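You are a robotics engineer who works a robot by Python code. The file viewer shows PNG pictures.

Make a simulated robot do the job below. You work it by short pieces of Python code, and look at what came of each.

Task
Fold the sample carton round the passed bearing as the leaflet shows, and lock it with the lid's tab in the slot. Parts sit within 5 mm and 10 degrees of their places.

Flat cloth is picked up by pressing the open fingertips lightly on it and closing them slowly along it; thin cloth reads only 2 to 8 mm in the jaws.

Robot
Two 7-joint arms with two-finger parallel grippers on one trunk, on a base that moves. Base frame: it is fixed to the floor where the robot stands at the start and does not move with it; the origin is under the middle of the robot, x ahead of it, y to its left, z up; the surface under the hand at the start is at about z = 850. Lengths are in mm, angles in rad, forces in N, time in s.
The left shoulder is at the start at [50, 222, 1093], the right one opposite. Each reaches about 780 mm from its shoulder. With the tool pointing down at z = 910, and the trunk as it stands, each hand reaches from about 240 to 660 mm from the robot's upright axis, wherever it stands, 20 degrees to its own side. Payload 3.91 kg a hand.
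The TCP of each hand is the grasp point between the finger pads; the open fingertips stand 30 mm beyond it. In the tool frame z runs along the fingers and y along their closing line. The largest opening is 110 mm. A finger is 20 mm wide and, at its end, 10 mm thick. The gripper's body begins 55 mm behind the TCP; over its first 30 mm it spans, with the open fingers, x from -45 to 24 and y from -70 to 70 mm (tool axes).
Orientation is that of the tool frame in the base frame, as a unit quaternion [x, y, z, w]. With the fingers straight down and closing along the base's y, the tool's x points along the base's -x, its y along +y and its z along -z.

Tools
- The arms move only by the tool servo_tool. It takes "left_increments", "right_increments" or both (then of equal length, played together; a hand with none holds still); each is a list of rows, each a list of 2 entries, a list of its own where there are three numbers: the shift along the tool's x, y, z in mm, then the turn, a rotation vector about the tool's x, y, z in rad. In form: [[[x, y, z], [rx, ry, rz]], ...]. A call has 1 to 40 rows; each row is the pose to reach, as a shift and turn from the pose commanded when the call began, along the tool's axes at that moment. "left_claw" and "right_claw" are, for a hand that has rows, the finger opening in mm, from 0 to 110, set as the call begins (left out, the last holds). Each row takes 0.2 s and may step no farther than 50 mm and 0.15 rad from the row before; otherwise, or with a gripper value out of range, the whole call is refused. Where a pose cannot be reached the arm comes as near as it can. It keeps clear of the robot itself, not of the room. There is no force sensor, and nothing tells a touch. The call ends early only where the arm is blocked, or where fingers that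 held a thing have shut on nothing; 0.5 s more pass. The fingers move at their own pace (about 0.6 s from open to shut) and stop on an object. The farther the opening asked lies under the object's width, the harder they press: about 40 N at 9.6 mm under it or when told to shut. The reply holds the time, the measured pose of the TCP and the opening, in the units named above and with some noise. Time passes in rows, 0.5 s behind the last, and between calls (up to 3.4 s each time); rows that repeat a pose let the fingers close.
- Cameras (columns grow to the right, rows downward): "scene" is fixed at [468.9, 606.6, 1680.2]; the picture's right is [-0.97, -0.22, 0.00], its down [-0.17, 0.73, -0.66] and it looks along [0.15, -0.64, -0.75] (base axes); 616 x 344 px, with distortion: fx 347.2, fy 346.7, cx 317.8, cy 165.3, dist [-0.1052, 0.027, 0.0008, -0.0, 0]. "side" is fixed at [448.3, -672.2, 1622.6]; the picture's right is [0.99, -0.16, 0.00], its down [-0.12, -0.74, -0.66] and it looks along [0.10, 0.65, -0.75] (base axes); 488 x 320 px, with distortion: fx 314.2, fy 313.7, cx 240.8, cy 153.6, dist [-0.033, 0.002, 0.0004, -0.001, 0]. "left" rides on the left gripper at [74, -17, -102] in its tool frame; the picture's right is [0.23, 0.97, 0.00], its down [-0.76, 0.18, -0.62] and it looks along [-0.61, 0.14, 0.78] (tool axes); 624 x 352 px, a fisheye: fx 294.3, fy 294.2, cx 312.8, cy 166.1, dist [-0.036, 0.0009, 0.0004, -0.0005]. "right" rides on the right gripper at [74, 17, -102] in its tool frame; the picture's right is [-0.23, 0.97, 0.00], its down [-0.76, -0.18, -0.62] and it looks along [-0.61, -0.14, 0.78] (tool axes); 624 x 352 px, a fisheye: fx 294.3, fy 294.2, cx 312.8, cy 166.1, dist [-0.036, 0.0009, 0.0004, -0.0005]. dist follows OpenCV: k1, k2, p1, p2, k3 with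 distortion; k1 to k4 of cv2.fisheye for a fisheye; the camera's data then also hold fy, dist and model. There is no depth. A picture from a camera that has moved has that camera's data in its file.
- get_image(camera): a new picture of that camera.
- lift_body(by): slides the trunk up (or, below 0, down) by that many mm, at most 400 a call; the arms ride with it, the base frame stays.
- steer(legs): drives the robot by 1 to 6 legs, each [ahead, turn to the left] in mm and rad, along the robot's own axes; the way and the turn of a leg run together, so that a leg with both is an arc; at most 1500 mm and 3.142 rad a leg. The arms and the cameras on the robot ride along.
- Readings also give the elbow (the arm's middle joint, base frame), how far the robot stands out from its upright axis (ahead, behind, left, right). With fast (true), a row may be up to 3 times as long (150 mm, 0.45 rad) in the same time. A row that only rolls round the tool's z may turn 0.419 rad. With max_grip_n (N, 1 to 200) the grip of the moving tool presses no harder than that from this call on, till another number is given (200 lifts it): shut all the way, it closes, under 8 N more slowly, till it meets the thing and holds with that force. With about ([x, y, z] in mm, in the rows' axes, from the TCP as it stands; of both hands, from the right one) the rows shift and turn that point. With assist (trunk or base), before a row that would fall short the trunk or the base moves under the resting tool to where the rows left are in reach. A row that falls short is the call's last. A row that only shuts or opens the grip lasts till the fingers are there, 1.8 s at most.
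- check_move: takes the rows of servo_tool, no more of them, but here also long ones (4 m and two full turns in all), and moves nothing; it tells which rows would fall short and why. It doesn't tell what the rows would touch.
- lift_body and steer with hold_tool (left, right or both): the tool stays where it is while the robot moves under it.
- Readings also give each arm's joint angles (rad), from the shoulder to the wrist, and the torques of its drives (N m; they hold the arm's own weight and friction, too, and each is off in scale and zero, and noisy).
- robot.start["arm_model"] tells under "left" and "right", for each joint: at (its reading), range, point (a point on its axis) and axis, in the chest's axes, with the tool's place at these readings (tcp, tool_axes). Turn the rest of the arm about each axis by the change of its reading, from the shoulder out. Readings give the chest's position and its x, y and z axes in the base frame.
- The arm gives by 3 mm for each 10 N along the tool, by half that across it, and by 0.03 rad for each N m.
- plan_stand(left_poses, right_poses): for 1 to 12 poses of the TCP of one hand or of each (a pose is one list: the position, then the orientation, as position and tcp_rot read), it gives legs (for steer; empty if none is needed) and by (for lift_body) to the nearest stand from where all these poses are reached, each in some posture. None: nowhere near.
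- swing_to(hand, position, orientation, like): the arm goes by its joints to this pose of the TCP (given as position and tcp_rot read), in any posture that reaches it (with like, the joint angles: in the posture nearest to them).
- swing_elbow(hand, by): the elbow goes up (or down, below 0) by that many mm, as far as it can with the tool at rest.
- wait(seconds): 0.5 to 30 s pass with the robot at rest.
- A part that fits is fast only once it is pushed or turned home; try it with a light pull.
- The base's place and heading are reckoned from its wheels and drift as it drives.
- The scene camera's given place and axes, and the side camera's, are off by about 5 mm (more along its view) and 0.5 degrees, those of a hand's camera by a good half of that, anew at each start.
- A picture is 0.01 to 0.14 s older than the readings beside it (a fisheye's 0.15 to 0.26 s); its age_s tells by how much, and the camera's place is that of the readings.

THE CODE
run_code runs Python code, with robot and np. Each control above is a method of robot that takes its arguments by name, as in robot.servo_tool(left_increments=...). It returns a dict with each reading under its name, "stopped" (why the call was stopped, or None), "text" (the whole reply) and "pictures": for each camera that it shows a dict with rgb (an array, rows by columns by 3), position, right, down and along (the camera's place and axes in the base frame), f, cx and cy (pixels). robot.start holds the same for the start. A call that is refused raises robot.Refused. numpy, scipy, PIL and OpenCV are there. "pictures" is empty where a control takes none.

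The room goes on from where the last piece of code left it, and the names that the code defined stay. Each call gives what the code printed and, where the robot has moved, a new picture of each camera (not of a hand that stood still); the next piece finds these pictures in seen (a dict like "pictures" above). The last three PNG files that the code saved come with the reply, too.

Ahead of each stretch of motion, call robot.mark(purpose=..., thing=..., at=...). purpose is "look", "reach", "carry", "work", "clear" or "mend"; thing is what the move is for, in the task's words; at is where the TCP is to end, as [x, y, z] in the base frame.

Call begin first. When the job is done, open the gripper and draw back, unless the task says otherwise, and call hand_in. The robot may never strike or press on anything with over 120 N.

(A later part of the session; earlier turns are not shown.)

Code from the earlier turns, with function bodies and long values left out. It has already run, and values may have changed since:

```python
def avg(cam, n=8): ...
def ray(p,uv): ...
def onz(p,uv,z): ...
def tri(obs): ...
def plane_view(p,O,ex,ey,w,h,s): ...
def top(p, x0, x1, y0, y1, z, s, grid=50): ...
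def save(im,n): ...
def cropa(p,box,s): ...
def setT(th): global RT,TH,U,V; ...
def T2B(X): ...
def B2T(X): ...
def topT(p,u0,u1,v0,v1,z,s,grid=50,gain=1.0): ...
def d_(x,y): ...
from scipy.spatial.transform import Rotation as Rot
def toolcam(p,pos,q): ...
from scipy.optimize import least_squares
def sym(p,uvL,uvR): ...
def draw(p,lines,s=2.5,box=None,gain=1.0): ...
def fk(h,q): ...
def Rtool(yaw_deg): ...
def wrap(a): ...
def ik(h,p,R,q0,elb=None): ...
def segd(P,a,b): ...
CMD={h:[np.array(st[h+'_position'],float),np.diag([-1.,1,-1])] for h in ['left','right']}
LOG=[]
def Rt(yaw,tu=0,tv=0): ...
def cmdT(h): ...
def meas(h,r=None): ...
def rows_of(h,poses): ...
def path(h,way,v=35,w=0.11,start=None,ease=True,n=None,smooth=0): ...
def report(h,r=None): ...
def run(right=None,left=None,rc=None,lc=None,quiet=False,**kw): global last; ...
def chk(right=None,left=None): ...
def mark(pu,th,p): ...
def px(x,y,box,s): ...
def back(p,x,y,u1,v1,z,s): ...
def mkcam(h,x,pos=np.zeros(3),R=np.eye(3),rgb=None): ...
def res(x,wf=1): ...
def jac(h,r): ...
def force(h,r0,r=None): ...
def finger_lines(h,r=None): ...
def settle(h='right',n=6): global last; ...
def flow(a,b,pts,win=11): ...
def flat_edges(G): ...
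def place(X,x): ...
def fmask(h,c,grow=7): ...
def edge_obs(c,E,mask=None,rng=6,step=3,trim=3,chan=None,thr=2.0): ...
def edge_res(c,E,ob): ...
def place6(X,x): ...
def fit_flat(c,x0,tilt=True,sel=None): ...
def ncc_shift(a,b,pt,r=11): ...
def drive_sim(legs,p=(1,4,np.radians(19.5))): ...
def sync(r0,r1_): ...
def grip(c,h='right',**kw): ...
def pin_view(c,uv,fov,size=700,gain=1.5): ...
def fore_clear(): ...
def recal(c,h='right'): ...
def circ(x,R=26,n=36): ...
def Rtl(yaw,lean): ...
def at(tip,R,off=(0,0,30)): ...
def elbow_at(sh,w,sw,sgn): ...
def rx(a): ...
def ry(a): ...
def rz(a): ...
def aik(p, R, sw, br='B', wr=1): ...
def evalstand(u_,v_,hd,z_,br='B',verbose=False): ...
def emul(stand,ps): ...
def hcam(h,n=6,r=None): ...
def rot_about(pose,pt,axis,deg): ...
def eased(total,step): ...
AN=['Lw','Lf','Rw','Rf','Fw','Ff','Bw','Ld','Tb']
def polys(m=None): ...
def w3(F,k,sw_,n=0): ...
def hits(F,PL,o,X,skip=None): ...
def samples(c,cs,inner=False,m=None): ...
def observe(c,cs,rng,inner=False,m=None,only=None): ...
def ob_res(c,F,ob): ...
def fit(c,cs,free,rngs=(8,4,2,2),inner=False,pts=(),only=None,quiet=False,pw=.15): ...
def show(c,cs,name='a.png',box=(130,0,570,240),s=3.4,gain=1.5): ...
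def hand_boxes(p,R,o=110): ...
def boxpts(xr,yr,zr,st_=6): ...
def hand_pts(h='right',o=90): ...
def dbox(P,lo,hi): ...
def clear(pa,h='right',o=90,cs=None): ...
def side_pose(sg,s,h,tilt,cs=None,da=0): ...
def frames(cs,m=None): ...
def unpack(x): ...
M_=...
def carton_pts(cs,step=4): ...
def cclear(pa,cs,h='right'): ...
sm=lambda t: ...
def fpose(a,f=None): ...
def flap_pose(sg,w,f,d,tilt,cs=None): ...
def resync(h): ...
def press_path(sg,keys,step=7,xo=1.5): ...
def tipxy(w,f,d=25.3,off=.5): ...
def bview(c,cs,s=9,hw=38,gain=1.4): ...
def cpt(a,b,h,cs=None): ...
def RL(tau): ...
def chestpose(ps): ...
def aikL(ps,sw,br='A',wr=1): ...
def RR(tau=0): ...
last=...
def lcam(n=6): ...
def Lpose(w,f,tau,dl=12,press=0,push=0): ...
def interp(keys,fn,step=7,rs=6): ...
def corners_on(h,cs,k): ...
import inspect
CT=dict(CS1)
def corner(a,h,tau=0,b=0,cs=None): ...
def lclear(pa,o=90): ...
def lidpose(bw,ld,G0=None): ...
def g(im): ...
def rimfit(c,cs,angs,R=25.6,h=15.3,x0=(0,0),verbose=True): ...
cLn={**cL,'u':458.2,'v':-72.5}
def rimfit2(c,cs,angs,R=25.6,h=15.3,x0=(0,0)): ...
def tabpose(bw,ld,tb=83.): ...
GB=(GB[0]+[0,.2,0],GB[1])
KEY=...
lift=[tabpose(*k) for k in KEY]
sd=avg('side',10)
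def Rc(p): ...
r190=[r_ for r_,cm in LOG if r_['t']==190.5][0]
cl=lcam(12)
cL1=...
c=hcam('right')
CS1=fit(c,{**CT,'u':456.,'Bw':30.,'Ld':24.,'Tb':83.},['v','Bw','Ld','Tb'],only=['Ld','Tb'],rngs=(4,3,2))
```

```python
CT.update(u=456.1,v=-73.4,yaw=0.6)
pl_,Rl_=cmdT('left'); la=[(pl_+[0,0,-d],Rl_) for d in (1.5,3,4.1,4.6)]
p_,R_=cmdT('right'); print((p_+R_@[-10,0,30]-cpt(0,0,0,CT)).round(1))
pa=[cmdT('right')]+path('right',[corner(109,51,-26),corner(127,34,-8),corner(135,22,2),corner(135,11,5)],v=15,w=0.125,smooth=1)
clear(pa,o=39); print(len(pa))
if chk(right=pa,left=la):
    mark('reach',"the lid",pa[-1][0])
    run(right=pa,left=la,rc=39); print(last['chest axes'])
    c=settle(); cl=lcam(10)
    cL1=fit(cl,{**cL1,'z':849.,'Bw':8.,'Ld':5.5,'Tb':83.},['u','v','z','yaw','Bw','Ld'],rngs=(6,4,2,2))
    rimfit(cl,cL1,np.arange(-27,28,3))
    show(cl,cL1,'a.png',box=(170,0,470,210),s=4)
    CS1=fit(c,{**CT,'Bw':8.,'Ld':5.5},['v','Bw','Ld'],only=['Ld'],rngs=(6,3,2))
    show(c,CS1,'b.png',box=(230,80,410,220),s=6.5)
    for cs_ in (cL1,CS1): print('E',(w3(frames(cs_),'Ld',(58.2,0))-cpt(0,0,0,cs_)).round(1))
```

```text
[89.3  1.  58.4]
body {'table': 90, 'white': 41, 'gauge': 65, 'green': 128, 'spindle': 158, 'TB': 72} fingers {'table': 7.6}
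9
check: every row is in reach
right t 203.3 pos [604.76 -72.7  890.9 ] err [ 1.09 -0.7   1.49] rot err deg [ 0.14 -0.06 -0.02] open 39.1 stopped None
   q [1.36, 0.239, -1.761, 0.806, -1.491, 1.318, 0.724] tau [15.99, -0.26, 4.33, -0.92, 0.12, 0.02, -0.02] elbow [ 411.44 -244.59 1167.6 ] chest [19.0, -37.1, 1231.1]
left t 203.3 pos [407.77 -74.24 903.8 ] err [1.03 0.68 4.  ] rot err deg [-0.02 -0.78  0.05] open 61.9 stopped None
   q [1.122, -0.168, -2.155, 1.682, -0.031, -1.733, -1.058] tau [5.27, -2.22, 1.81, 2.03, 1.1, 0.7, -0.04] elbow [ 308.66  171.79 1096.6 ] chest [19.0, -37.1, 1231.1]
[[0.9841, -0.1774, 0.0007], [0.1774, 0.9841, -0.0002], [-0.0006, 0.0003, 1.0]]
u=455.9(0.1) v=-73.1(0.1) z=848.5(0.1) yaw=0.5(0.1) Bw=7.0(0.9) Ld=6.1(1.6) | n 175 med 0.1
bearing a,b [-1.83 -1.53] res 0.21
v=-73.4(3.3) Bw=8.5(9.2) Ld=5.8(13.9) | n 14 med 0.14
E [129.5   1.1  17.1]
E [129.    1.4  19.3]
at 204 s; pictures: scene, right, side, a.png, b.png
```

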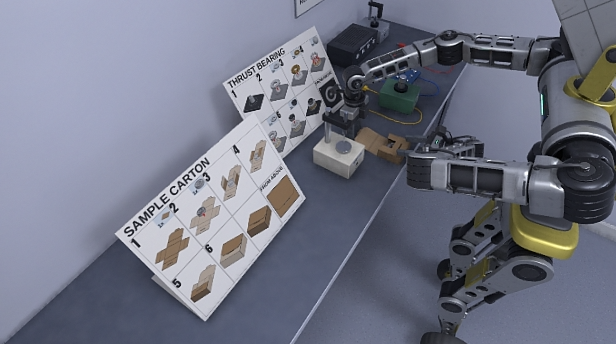

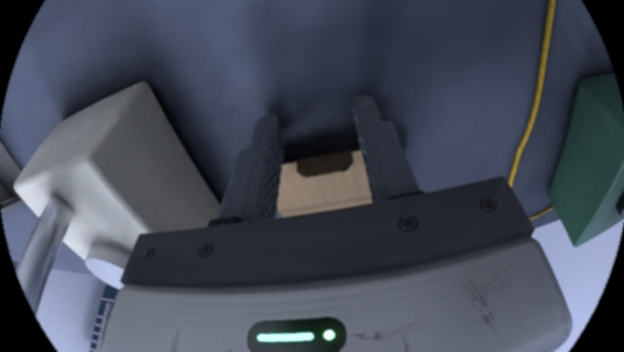

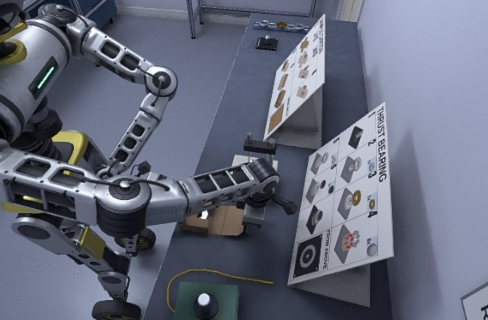

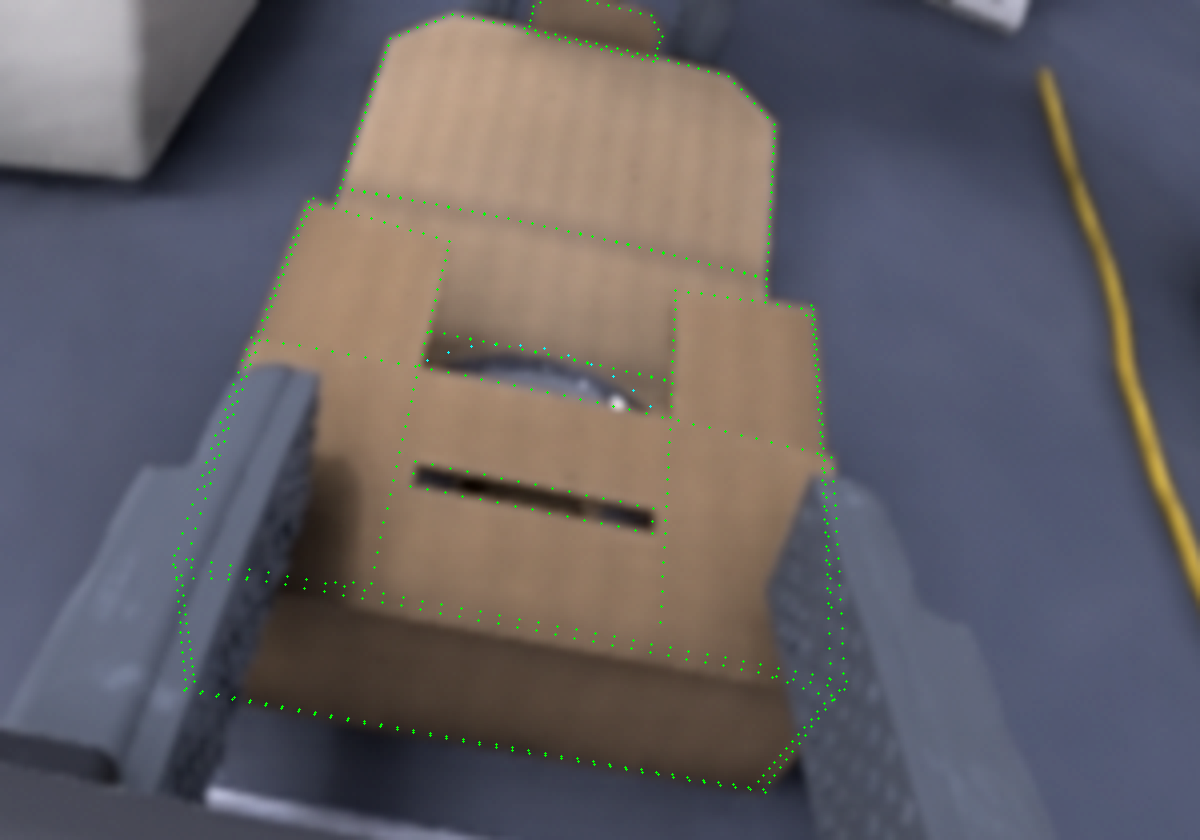

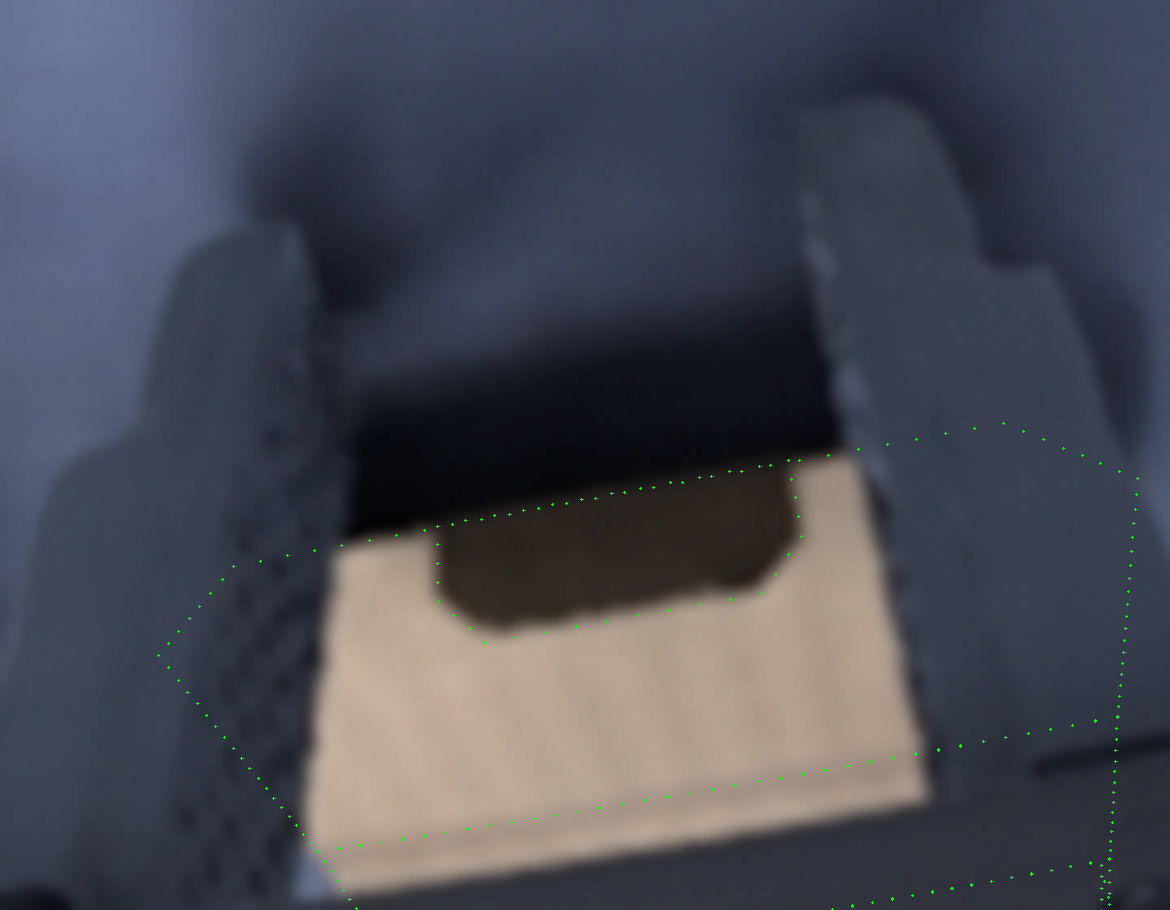

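```python
CT['Tb']=81.
def plough(bw,ld,tau,d=7.,cs=None):
    F=frames({**(cs or CT),'Bw':bw,'Ld':ld})
    if bw+ld<90-tau: return at(w3(F,'Ld',(58.2,0),-0.75),RR(tau),(-10,0,30-d))
    return at(w3(F,'Ld',(58.2-d,0),-0.75),RR(tau),(-10,0,30))
K1=[(7,6,5),(10,8.5,5),(15,12,5),(24,17,4),(35,23,3),(45,30,1.5),(53,37,0),(61,44,-1),(68,52,-2),(72,57,-2.5)]
pa=[corner(132,10.6,5)]+[plough(*K1[0])]+interp(K1,plough,step=10)
print(len(pa)); lclear(pa,39); clear(pa,o=39)
print(np.array([(p+R@[-10,0,30]-cpt(0,0,0,CT))[[0,2]] for p,R in pa]).round(1).tolist())
if chk(right=pa):
    mark('work',"the back wall and lid",pa[-1][0])
    run(right=pa)
    c=settle(); cl=lcam(10)
    cL1=fit(cl,{**cL1,'Bw':72.,'Ld':57.,'Tb':81.},['u','v','yaw','Bw','Ld'],rngs=(6,4,2,2))
    rimfit(cl,cL1,np.arange(-27,28,3))
    show(cl,cL1,'a.png',box=(170,0,470,210),s=4)
    CS1=fit(c,{**CT,'Bw':72.,'Ld':57.},['u','v','Bw','Ld'],rngs=(8,4,2,2))
    show(c,CS1,'b.png',box=(170,30,470,240),s=4)
    corners_on('right',CS1,'Ld')
```

```text
20
to left hand 43.2
body {'table': 89, 'white': 40, 'gauge': 66, 'green': 127, 'spindle': 158, 'TB': 75} fingers {'table': 5.9}
[[132.0, 10.6], [129.0, 9.4], [127.3, 16.4], [125.5, 21.9], [123.3, 27.2], [119.0, 35.8], [113.8, 43.8], [108.9, 49.8], [103.5, 55.4], [97.7, 60.4], [91.6, 64.7], [85.1, 68.5], [78.4, 71.6], [69.4, 74.7], [60.1, 76.6], [51.5, 77.5], [43.0, 77.3], [34.9, 76.1], [27.0, 73.9], [18.3, 70.2]]
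check: every row is in reach
right t 208.1 pos [484.86 -73.25 950.9 ] err [1.81 0.01 0.94] rot err deg [0.21 0.01 0.23] open 39.1 stopped None
   q [1.548, 0.569, -1.843, 1.744, -1.682, 1.278, 1.353] tau [12.44, -0.36, 5.61, -0.53, 0.2, 0.03, -0.04] elbow [ 396.19 -337.83 1219.5 ] chest [18.5, -36.2, 1230.4]
u=455.8(0.1) v=-73.0(0.1) yaw=0.5(0.1) Bw=89.5(0.4) Ld=31.2(0.5) | n 195 med 0.14
bearing a,b [-0.02  0.02] res 0.48
u=451.0(0.1) v=-73.6(0.1) Bw=68.2(0.2) Ld=60.8(0.9) | n 121 med 0.22
right corners in Ld [array([ 37.9,   0. , -19.7]), array([49.8,  0.1, -3.6])]
at 209 s; pictures: scene, right, side, a.png, b.png
```

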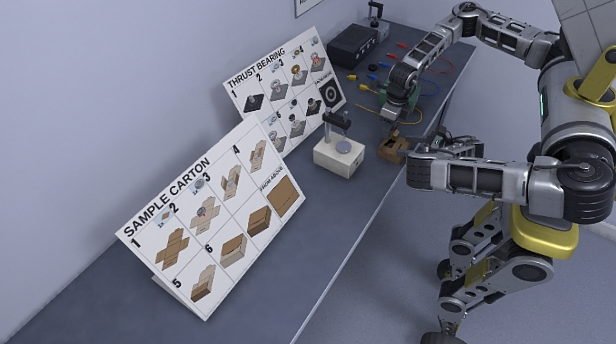

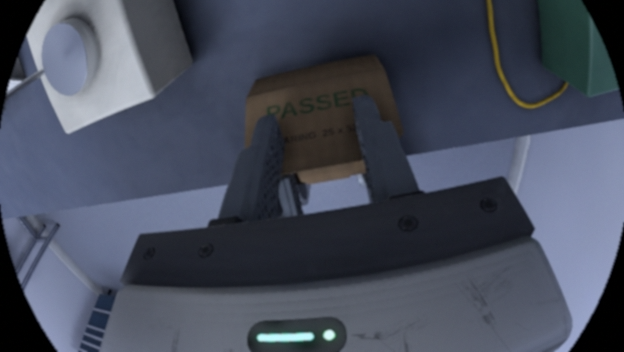

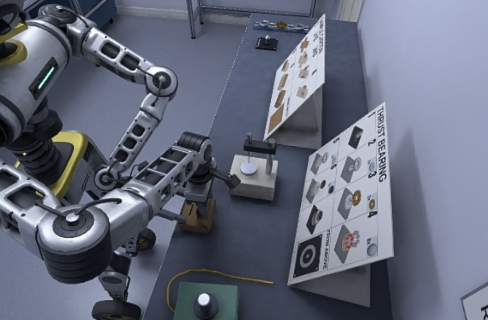

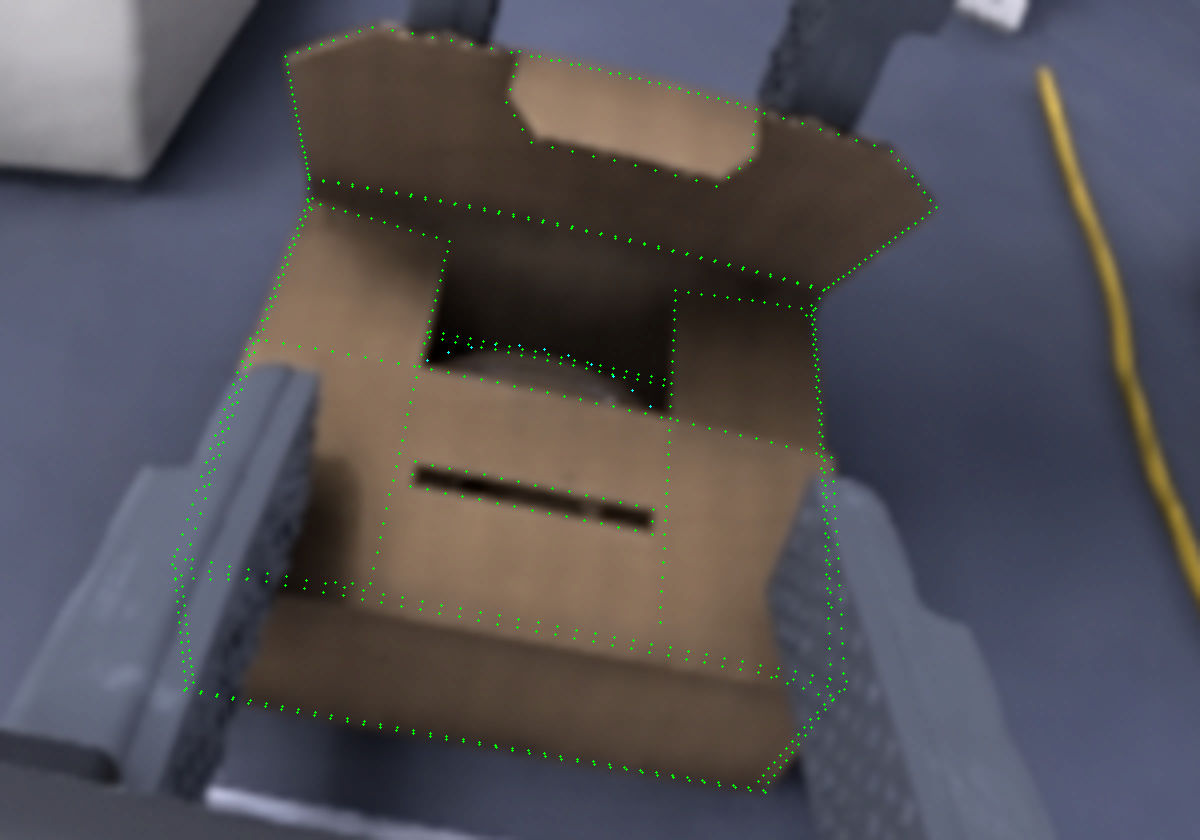

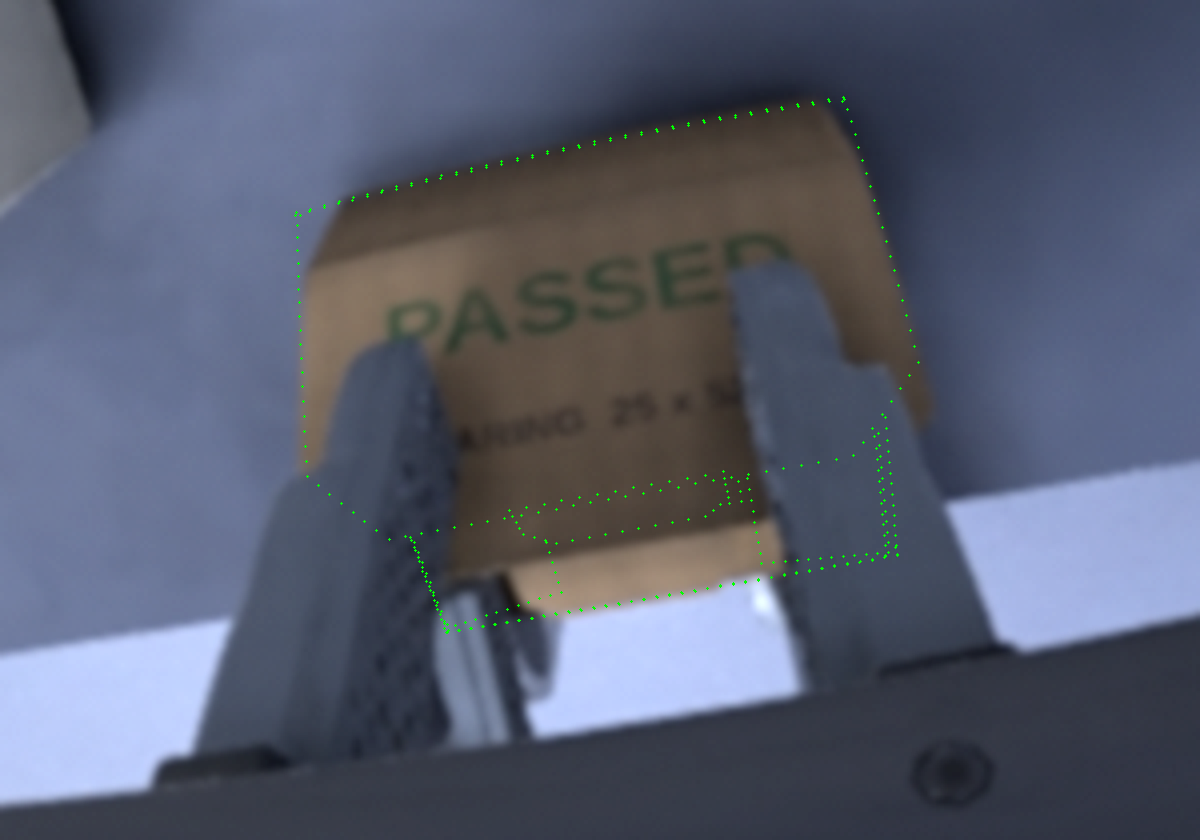

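```python
c=hcam('right',12); cl=lcam(16)
CS1=fit(c,{**CT,'Bw':89.5,'Ld':31.2},['u','v','z','Bw','Ld','Tb'],rngs=(4,2,2),inner=True,only=['Bw','Ld','Tb'])
corners_on('right',CS1,'Ld')
show(c,CS1,'b.png',box=(220,40,430,200),s=5.5)
cL2=fit(cl,cL1,['u','v','z','yaw','Bw','Ld','Tb','Fw','Ff'],rngs=(3,2,2),inner=True)
show(cl,cL2,'a.png',box=(200,0,420,205),s=5)
def rel(cs,k,sw,n=0): return (rz(-np.radians(cs['yaw']))@(w3(frames(cs),k,sw,n)-cpt(0,0,0,cs))).round(1)
for cs_ in (cL2,CS1):
    print('slot',rel(cs_,'Ff',(M_['s0'],0),-.75),rel(cs_,'Ff',(M_['s1'],0),-.75))
    for ld in (70,75,78,80,85,90):
        q={**cs_,'Ld':ld}; print(ld,'tip',rel(q,'Tb',(13.1,0)),'root',rel(q,'Tb',(1,0)))
```

```text
u=455.6(0.1) v=-73.5(0.1) z=852.6(0.2) Bw=92.4(0.2) Ld=27.4(0.6) Tb=78.6(1.0) | n 124 med 0.16
right corners in Ld [array([ 31.2,   0. , -18.4]), array([40.4,  0.1, -0.6])]
u=456.0(0.1) v=-73.1(0.1) z=848.3(0.2) yaw=0.6(0.1) Bw=89.8(0.4) Ld=30.7(0.6) Tb=70.5(0.8) Fw=95.4(0.4) Ff=86.1(0.2) | n 265 med 0.13
slot [-18.5  -0.   30.4] [-14.1  -0.   30.3]
70 tip [-21.9  -0.   41.5] root [-14.1  -0.   50.8]
75 tip [-22.4  -0.   36. ] root [-15.6  -0.   46. ]
78 tip [-22.6   0.   32.7] root [-16.2   0.   43. ]
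80 tip [-22.6   0.   30.5] root [-16.6   0.   41. ]
85 tip [-22.2   0.   25. ] root [-17.1  -0.   36. ]
90 tip [-21.3   0.   19.6] root [-17.3   0.   31. ]
slot [-18.9   0.   31.2] [-14.5  -0.   31.3]
70 tip [-22.1   0.   37.7] root [-16.2   0.   48.3]
75 tip [-22.4  -0.   32.4] root [-17.5  -0.   43.4]
78 tip [-22.3   0.   29.1] root [-18.    0.   40.4]
80 tip [-22.2  -0.   27. ] root [-18.2   0.   38.4]
85 tip [-21.5   0.   21.7] root [-18.6   0.   33.4]
90 tip [-20.4   0.   16.5] root [-18.5   0.   28.4]
at 209 s; pictures: b.png, a.png
```

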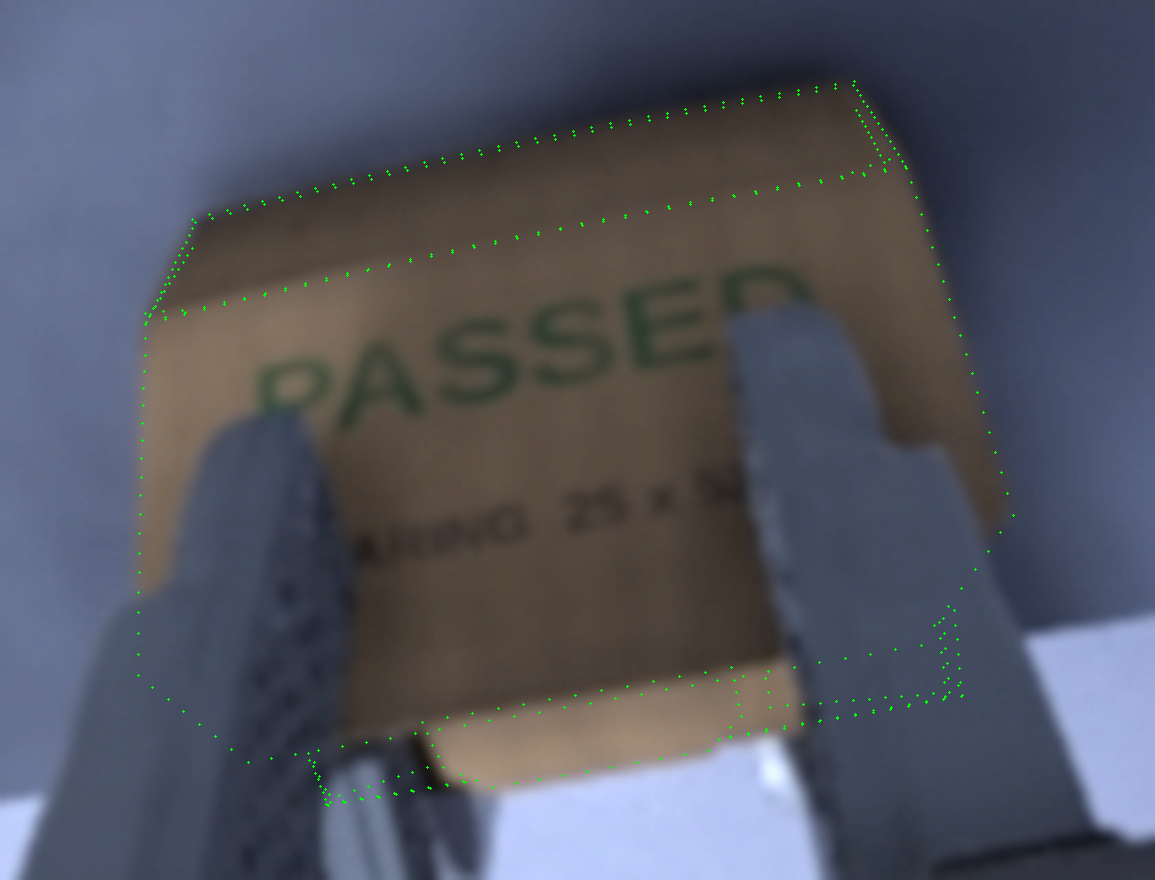

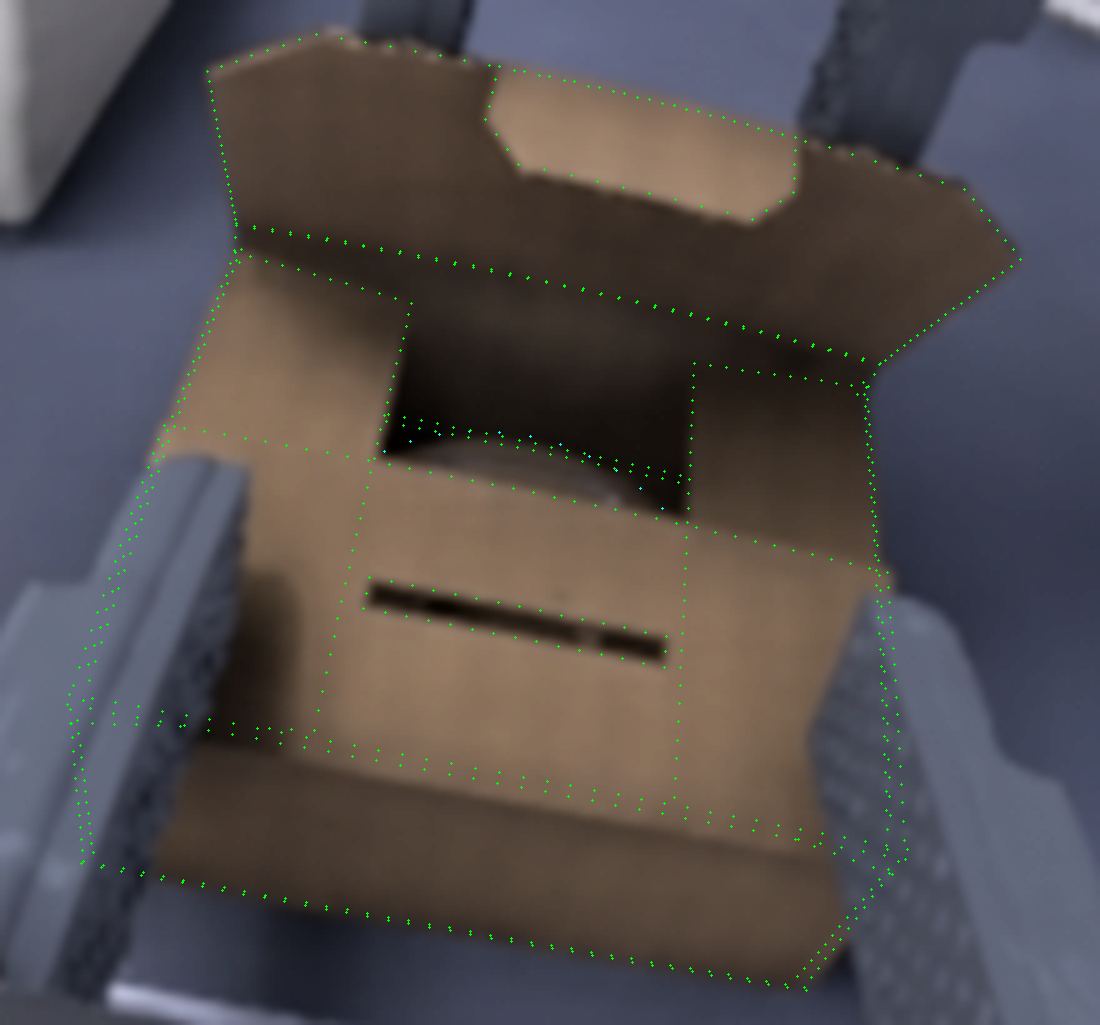

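```python
def jfit(c,cl,csR,csL,shared,mfree=(),poseR=('u','v','z','yaw'),poseL=('u','v','z','yaw'),rngs=(3,2,2),onlyR=None,prior={}):
    csR=dict(csR); csL=dict(csL)
    for k in AN+['tv']: csR[k]=csL[k]
    x0=np.array([csL[k] for k in shared]+[csR[k] for k in poseR]+[csL[k] for k in poseL]+[M_[k] for k in mfree],float); x=x0.copy()
    n1=len(shared); n2=n1+len(poseR); n3=n2+len(poseL)
    def un(x):
        sh=dict(zip(shared,x[:n1])); M_.update(zip(mfree,x[n3:]))
        return {**csR,**sh,**dict(zip(poseR,x[n1:n2]))},{**csL,**sh,**dict(zip(poseL,x[n2:n3]))}
    wv=np.array([.03 if k in AN else 1 for k in shared]+[prior.get(k,.15) for k in poseR]+[.15]*len(poseL)+[.5]*len(mfree))
    for rng in rngs:
        a,b=un(x); oR=observe(c,a,rng,True,only=onlyR); oL=observe(cl,b,rng,True)
        def f_(x):
            a,b=un(x); return np.r_[ob_res(c,frames(a),oR),ob_res(cl,frames(b),oL),(x-x0)*wv]
        s_=least_squares(f_,x,loss='cauchy',f_scale=.5); x=s_.x
    sd=np.sqrt(np.diag(np.linalg.pinv(s_.jac.T@s_.jac)))*.5
    print(' '.join(f'{k}={v:.1f}({e:.1f})' for k,v,e in zip(list(shared)+['R'+k for k in poseR]+['L'+k for k in poseL]+list(mfree),x,sd)),'cost',round(s_.cost,1),'n',len(s_.fun))
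    return un(x)
AN=list(AN); M0=dict(M_)
for ho in (-0.8,0,0.8):
    M_.update(M0); M_['ho']=ho
    a_,b_=jfit(c,cl,CS1,cL2,['Bw','Ld','Tb','Fw','Ff','Lw','Lf','Rw','Rf','tv'],onlyR=['Bw','Ld','Tb'],rngs=(4,3,2,2))
    print(' slot',rel(b_,'Ff',(M_['s0'],0),-.75),rel(b_,'Ff',(M_['s1'],0),-.75),'tip',rel({**b_,'Ld':168-b_['Bw']},'Tb',(13.1,0)),'root',rel({**b_,'Ld':180-b_['Bw']},'Tb',(1,0)),'hinge R',frames(a_)['Ld'][0].round(1))
    corners_on('right',a_,'Ld')
M_.update(M0)
a_,b_=jfit(c,cl,CS1,cL2,['Bw','Ld','Tb','Fw','Ff','Lw','Lf','Rw','Rf','tv'],mfree=['ho','hb','ll','tl'],onlyR=['Bw','Ld','Tb'],rngs=(4,3,2,2))
M_.update(M0)
```

```text
Bw=91.5(0.4) Ld=26.9(0.5) Tb=74.5(1.2) Fw=96.7(0.7) Ff=84.5(0.5) Lw=89.6(0.3) Lf=89.2(16.4) Rw=90.1(0.3) Rf=93.7(3.0) tv=-0.6(0.4) Ru=455.4(0.1) Rv=-73.5(0.1) Rz=851.7(0.4) Ryaw=0.8(0.1) Lu=457.0(0.3) Lv=-73.2(0.1) Lz=846.6(0.4) Lyaw=0.7(0.1) cost 15.6 n 411
 slot [-18.1  -0.   30.2] [-13.7  -0.   30.2] tip [-23.1  -0.   31.8] root [-18.5   0.   30.6] hinge R [493.9 -73.  883.7]
right corners in Ld [array([ 31.9,  -0.1, -18.2]), array([40.8,  0.1, -0.3])]
Bw=92.5(0.3) Ld=28.1(0.4) Tb=70.1(0.9) Fw=92.9(0.6) Ff=88.5(0.4) Lw=91.1(0.3) Lf=84.3(5.1) Rw=92.0(0.3) Rf=84.9(1.6) tv=0.4(0.3) Ru=454.7(0.1) Rv=-73.6(0.1) Rz=851.8(0.3) Ryaw=0.7(0.1) Lu=456.6(0.2) Lv=-73.1(0.1) Lz=847.0(0.3) Lyaw=0.6(0.1) cost 11.5 n 403
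 slot [-19.7  -0.   32.3] [-15.3  -0.   32.2] tip [-24.6  -0.   33.9] root [-19.3   0.   32. ] hinge R [493.9 -73.1 884.3]
right corners in Ld [array([ 31. ,   0. , -18.5]), array([40.3,  0.1, -0.8])]
Bw=94.5(0.3) Ld=28.4(0.4) Tb=69.4(0.8) Fw=87.4(0.7) Ff=93.1(0.5) Lw=92.9(0.3) Lf=74.1(2.0) Rw=93.4(0.4) Rf=80.5(1.7) tv=2.8(0.3) Ru=453.8(0.1) Rv=-73.6(0.1) Rz=852.3(0.3) Ryaw=0.7(0.1) Lu=455.8(0.2) Lv=-73.0(0.1) Lz=847.4(0.3) Lyaw=0.4(0.1) cost 19.5 n 405
 slot [-21.2  -0.   35.1] [-16.8  -0.   34.9] tip [-25.1   0.   36.3] root [-19.8   0.   33.9] hinge R [493.9 -73.1 884.3]
right corners in Ld [array([ 31.1,   0. , -18.5]), array([40.3,  0.1, -0.8])]
Bw=91.8(0.3) Ld=28.6(0.5) Tb=70.4(1.0) Fw=94.5(0.7) Ff=86.8(0.6) Lw=90.4(0.3) Lf=88.5(15.6) Rw=91.3(0.5) Rf=88.0(2.2) tv=0.1(0.4) Ru=455.0(0.1) Rv=-73.6(0.1) Rz=851.7(0.3) Ryaw=0.7(0.1) Lu=456.5(0.2) Lv=-73.2(0.1) Lz=847.2(0.3) Lyaw=0.6(0.1) ho=-0.4(0.1) hb=33.5(0.5) ll=58.0(0.2) tl=13.1(1.0) cost 9.8 n 405
at 209 s; pictures: none, as the robot has not moved
```

```python
M_.update(ho=-0.4,hb=33.5,ll=58.0); CR_,CL_=a_,b_
def push(bw,ld,tau,s=40.5): return at(w3(frames({**CR_,'Bw':bw,'Ld':ld}),'Ld',(s,0),-0.6),RR(tau),(-10,0,30))
K2=[(91.8,28.6,-2.5),(91.6,33,-2.5),(91,55,-4),(89,66,-4),(86,73,-4),(84,77,-4),(83,79,-4)]
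pa=interp(K2,push,step=6)
print(len(pa),(push(*K2[0])[0]-cmdT('right')[0]).round(1)); lclear(pa,39)
print(rel({**CL_,'Bw':83,'Ld':79},'Tb',(13.1,0)),rel({**CL_,'Bw':91.8,'Ld':68},'Tb',(13.1,0)))
mark('work',"the lid",pa[-1][0])
run(right=pa)
c=settle(n=10); cl=lcam(12)
save(g(cropa(c,(200,30,440,210),5)),'b.png')
save(g(cropa(cl,(200,20,420,205),5.5)),'a.png')
sd=avg('side',10)
save(g(cropa(sd,(160,180,240,245),14)),'c.png')
```

```text
8 [-0.2 -0.1  0.2]
to left hand 22.7
[-18.3  -0.   40.2] [-23.1   0.   42.8]
right t 210.5 pos [471.06 -74.11 928.7 ] err [ 2.07 -0.56  0.86] rot err deg [-0.13  0.06  0.1 ] open 39.1 stopped None
   q [1.51, 0.569, -1.874, 1.792, -1.772, 1.244, 1.428] tau [12.45, -0.18, 5.67, -0.55, -0.07, -0.09, -0.04] elbow [ 395.8 -342.1 1208.7] chest [18.4, -36.2, 1230.4]
at 211 s; pictures: scene, right, side, b.png, a.png, c.png
```

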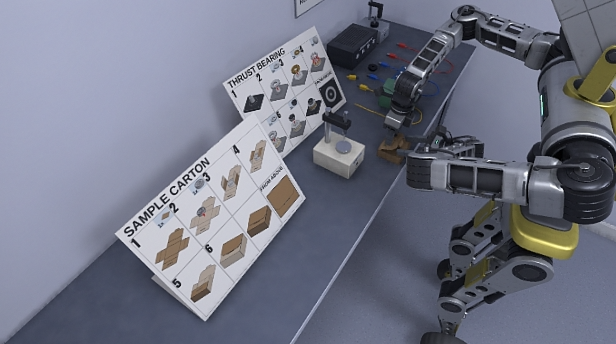

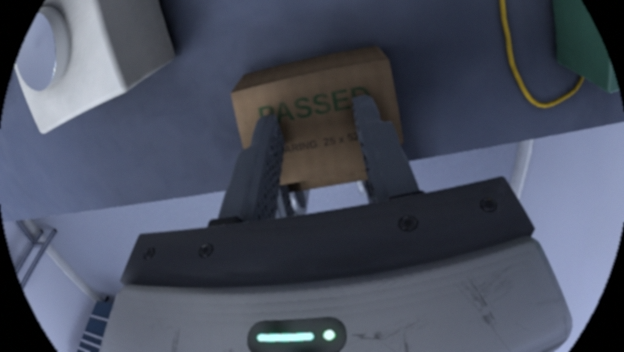

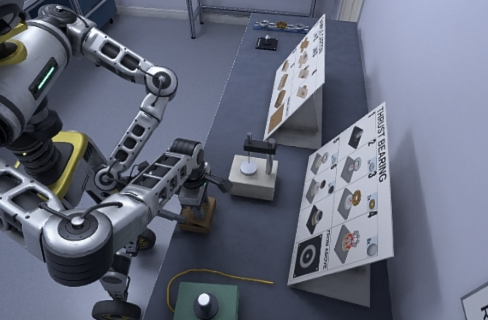

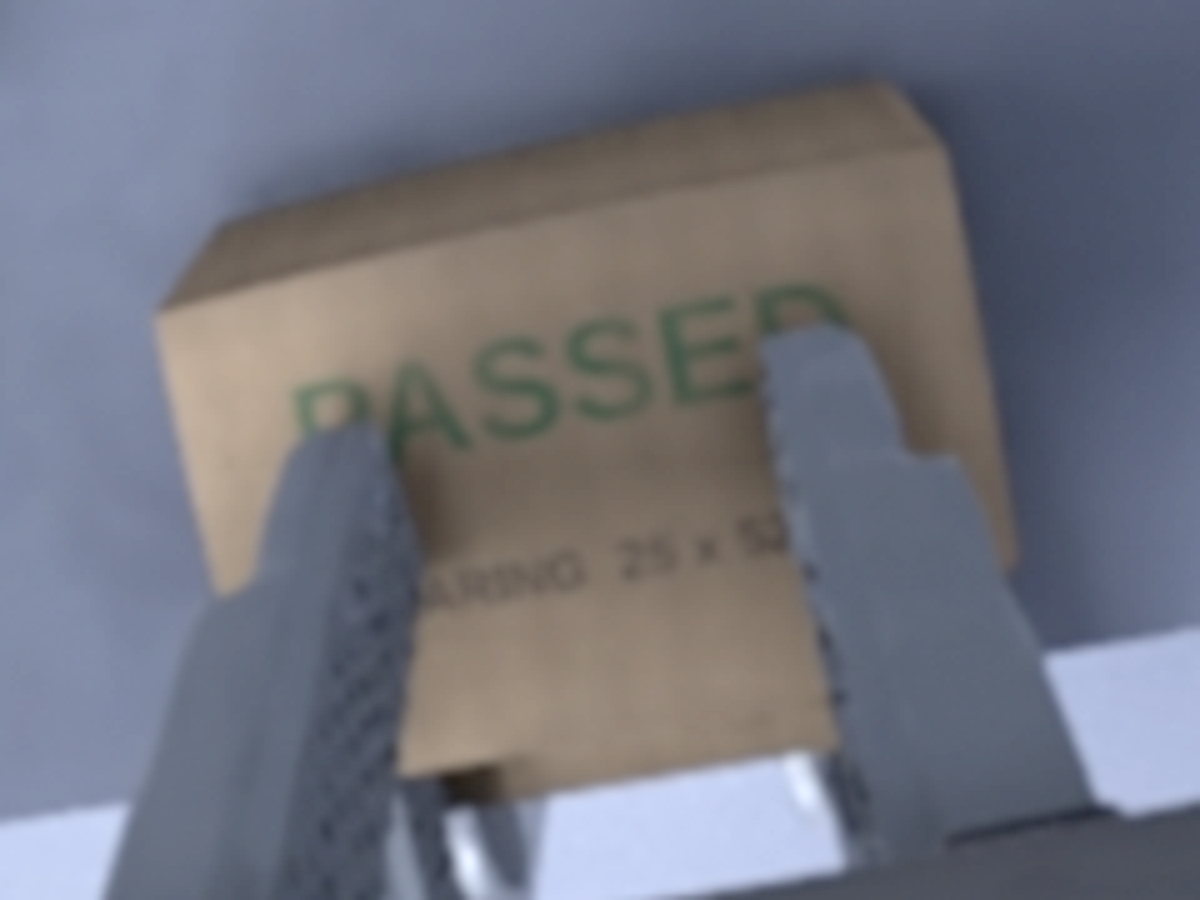

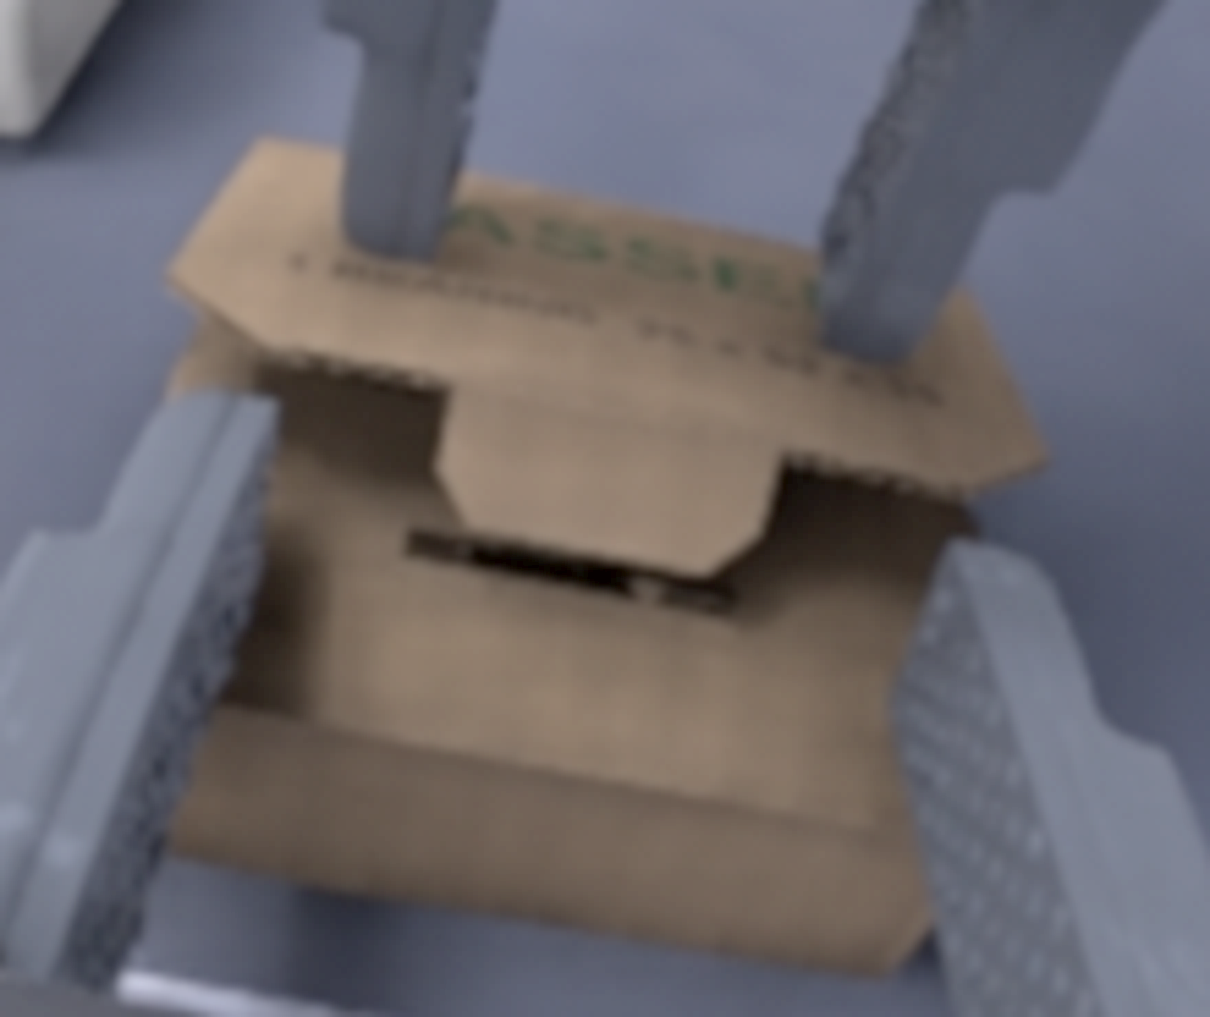

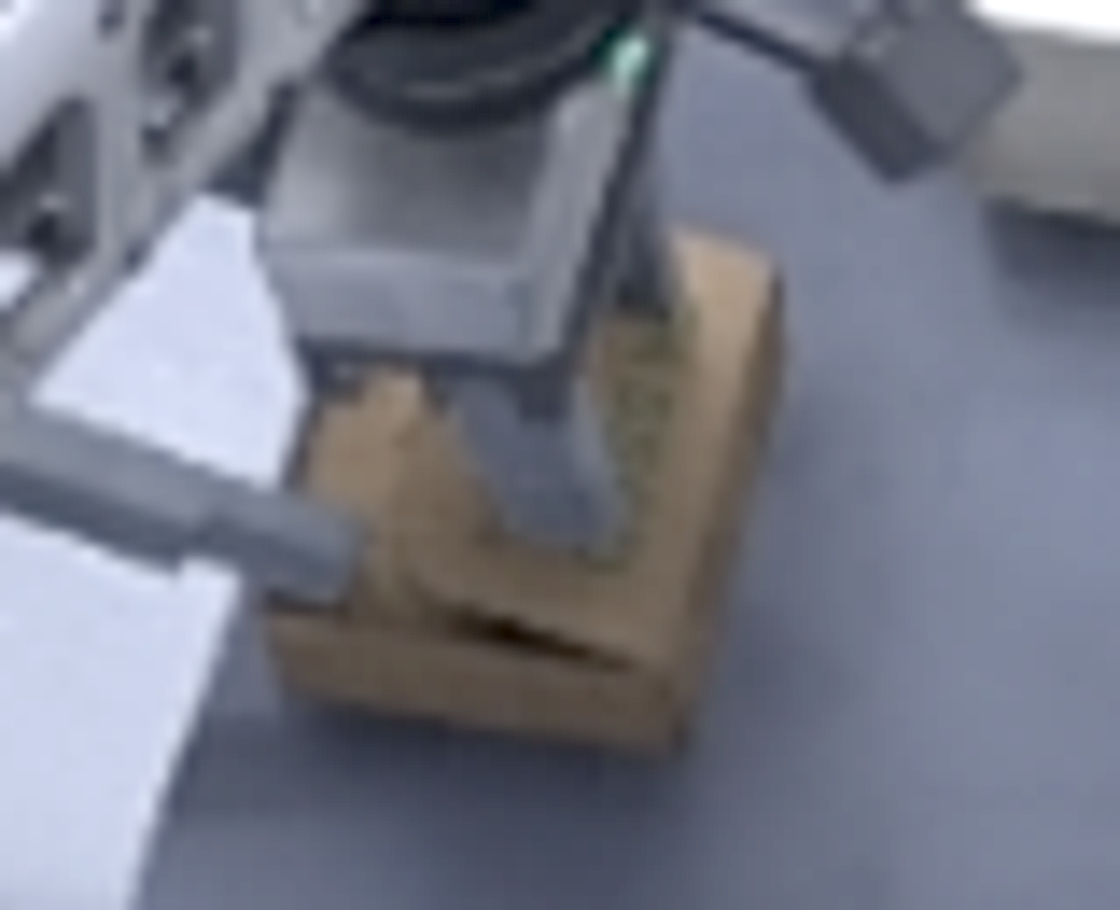

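```python
for bw,ld in ((91.8,68),(86,75)):
    a_,b_=jfit(c,cl,{**CR_},{**CL_,'Bw':bw,'Ld':ld},['Bw','Ld','Tb','Fw','Ff'],onlyR=['Bw','Ld','Tb','Ff'],rngs=(5,3,2,2),prior={'u':1,'z':1})
    print(' slot',rel(b_,'Ff',(M_['s0'],0),-.75),rel(b_,'Ff',(M_['s1'],0),-.75),'tip',rel(b_,'Tb',(13.1,0)),'root',rel(b_,'Tb',(0,0)))
    corners_on('right',a_,'Ld')
    if bw>90: CR2,CL2=a_,b_
show(c,CR2,'b.png',box=(200,30,440,210),s=5); show(cl,CL2,'a.png',box=(200,20,420,205),s=5.5);
```

```text
Bw=91.5(0.1) Ld=67.9(0.2) Tb=53.0(0.8) Fw=94.9(0.3) Ff=85.5(0.6) Ru=454.5(0.1) Rv=-73.4(0.1) Rz=851.0(0.2) Ryaw=0.6(0.1) Lu=456.8(0.1) Lv=-73.2(0.1) Lz=846.4(0.1) Lyaw=0.7(0.1) cost 18.1 n 369
 slot [-18.7   0.   31.6] [-14.3   0.   31.6] tip [-25.5   0.   46.2] root [-14.5   0.   53.2]
right corners in Ld [array([17.3, -0.2, -9.4]), array([35.5, -0.1, -1.1])]
Bw=91.4(0.1) Ld=67.9(0.2) Tb=60.0(9.5) Fw=94.9(0.3) Ff=83.2(0.7) Ru=454.4(0.1) Rv=-73.5(0.1) Rz=851.0(0.2) Ryaw=0.6(0.1) Lu=456.9(0.1) Lv=-73.2(0.1) Lz=846.4(0.1) Lyaw=0.7(0.1) cost 17.8 n 359
 slot [-18.7   0.   32.4] [-14.3   0.   32.5] tip [-24.5   0.   45. ] root [-14.4   0.   53.3]
right corners in Ld [array([17.3, -0.2, -9.4]), array([35.5, -0.1, -1.1])]
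at 211 s; pictures: b.png, a.png
```

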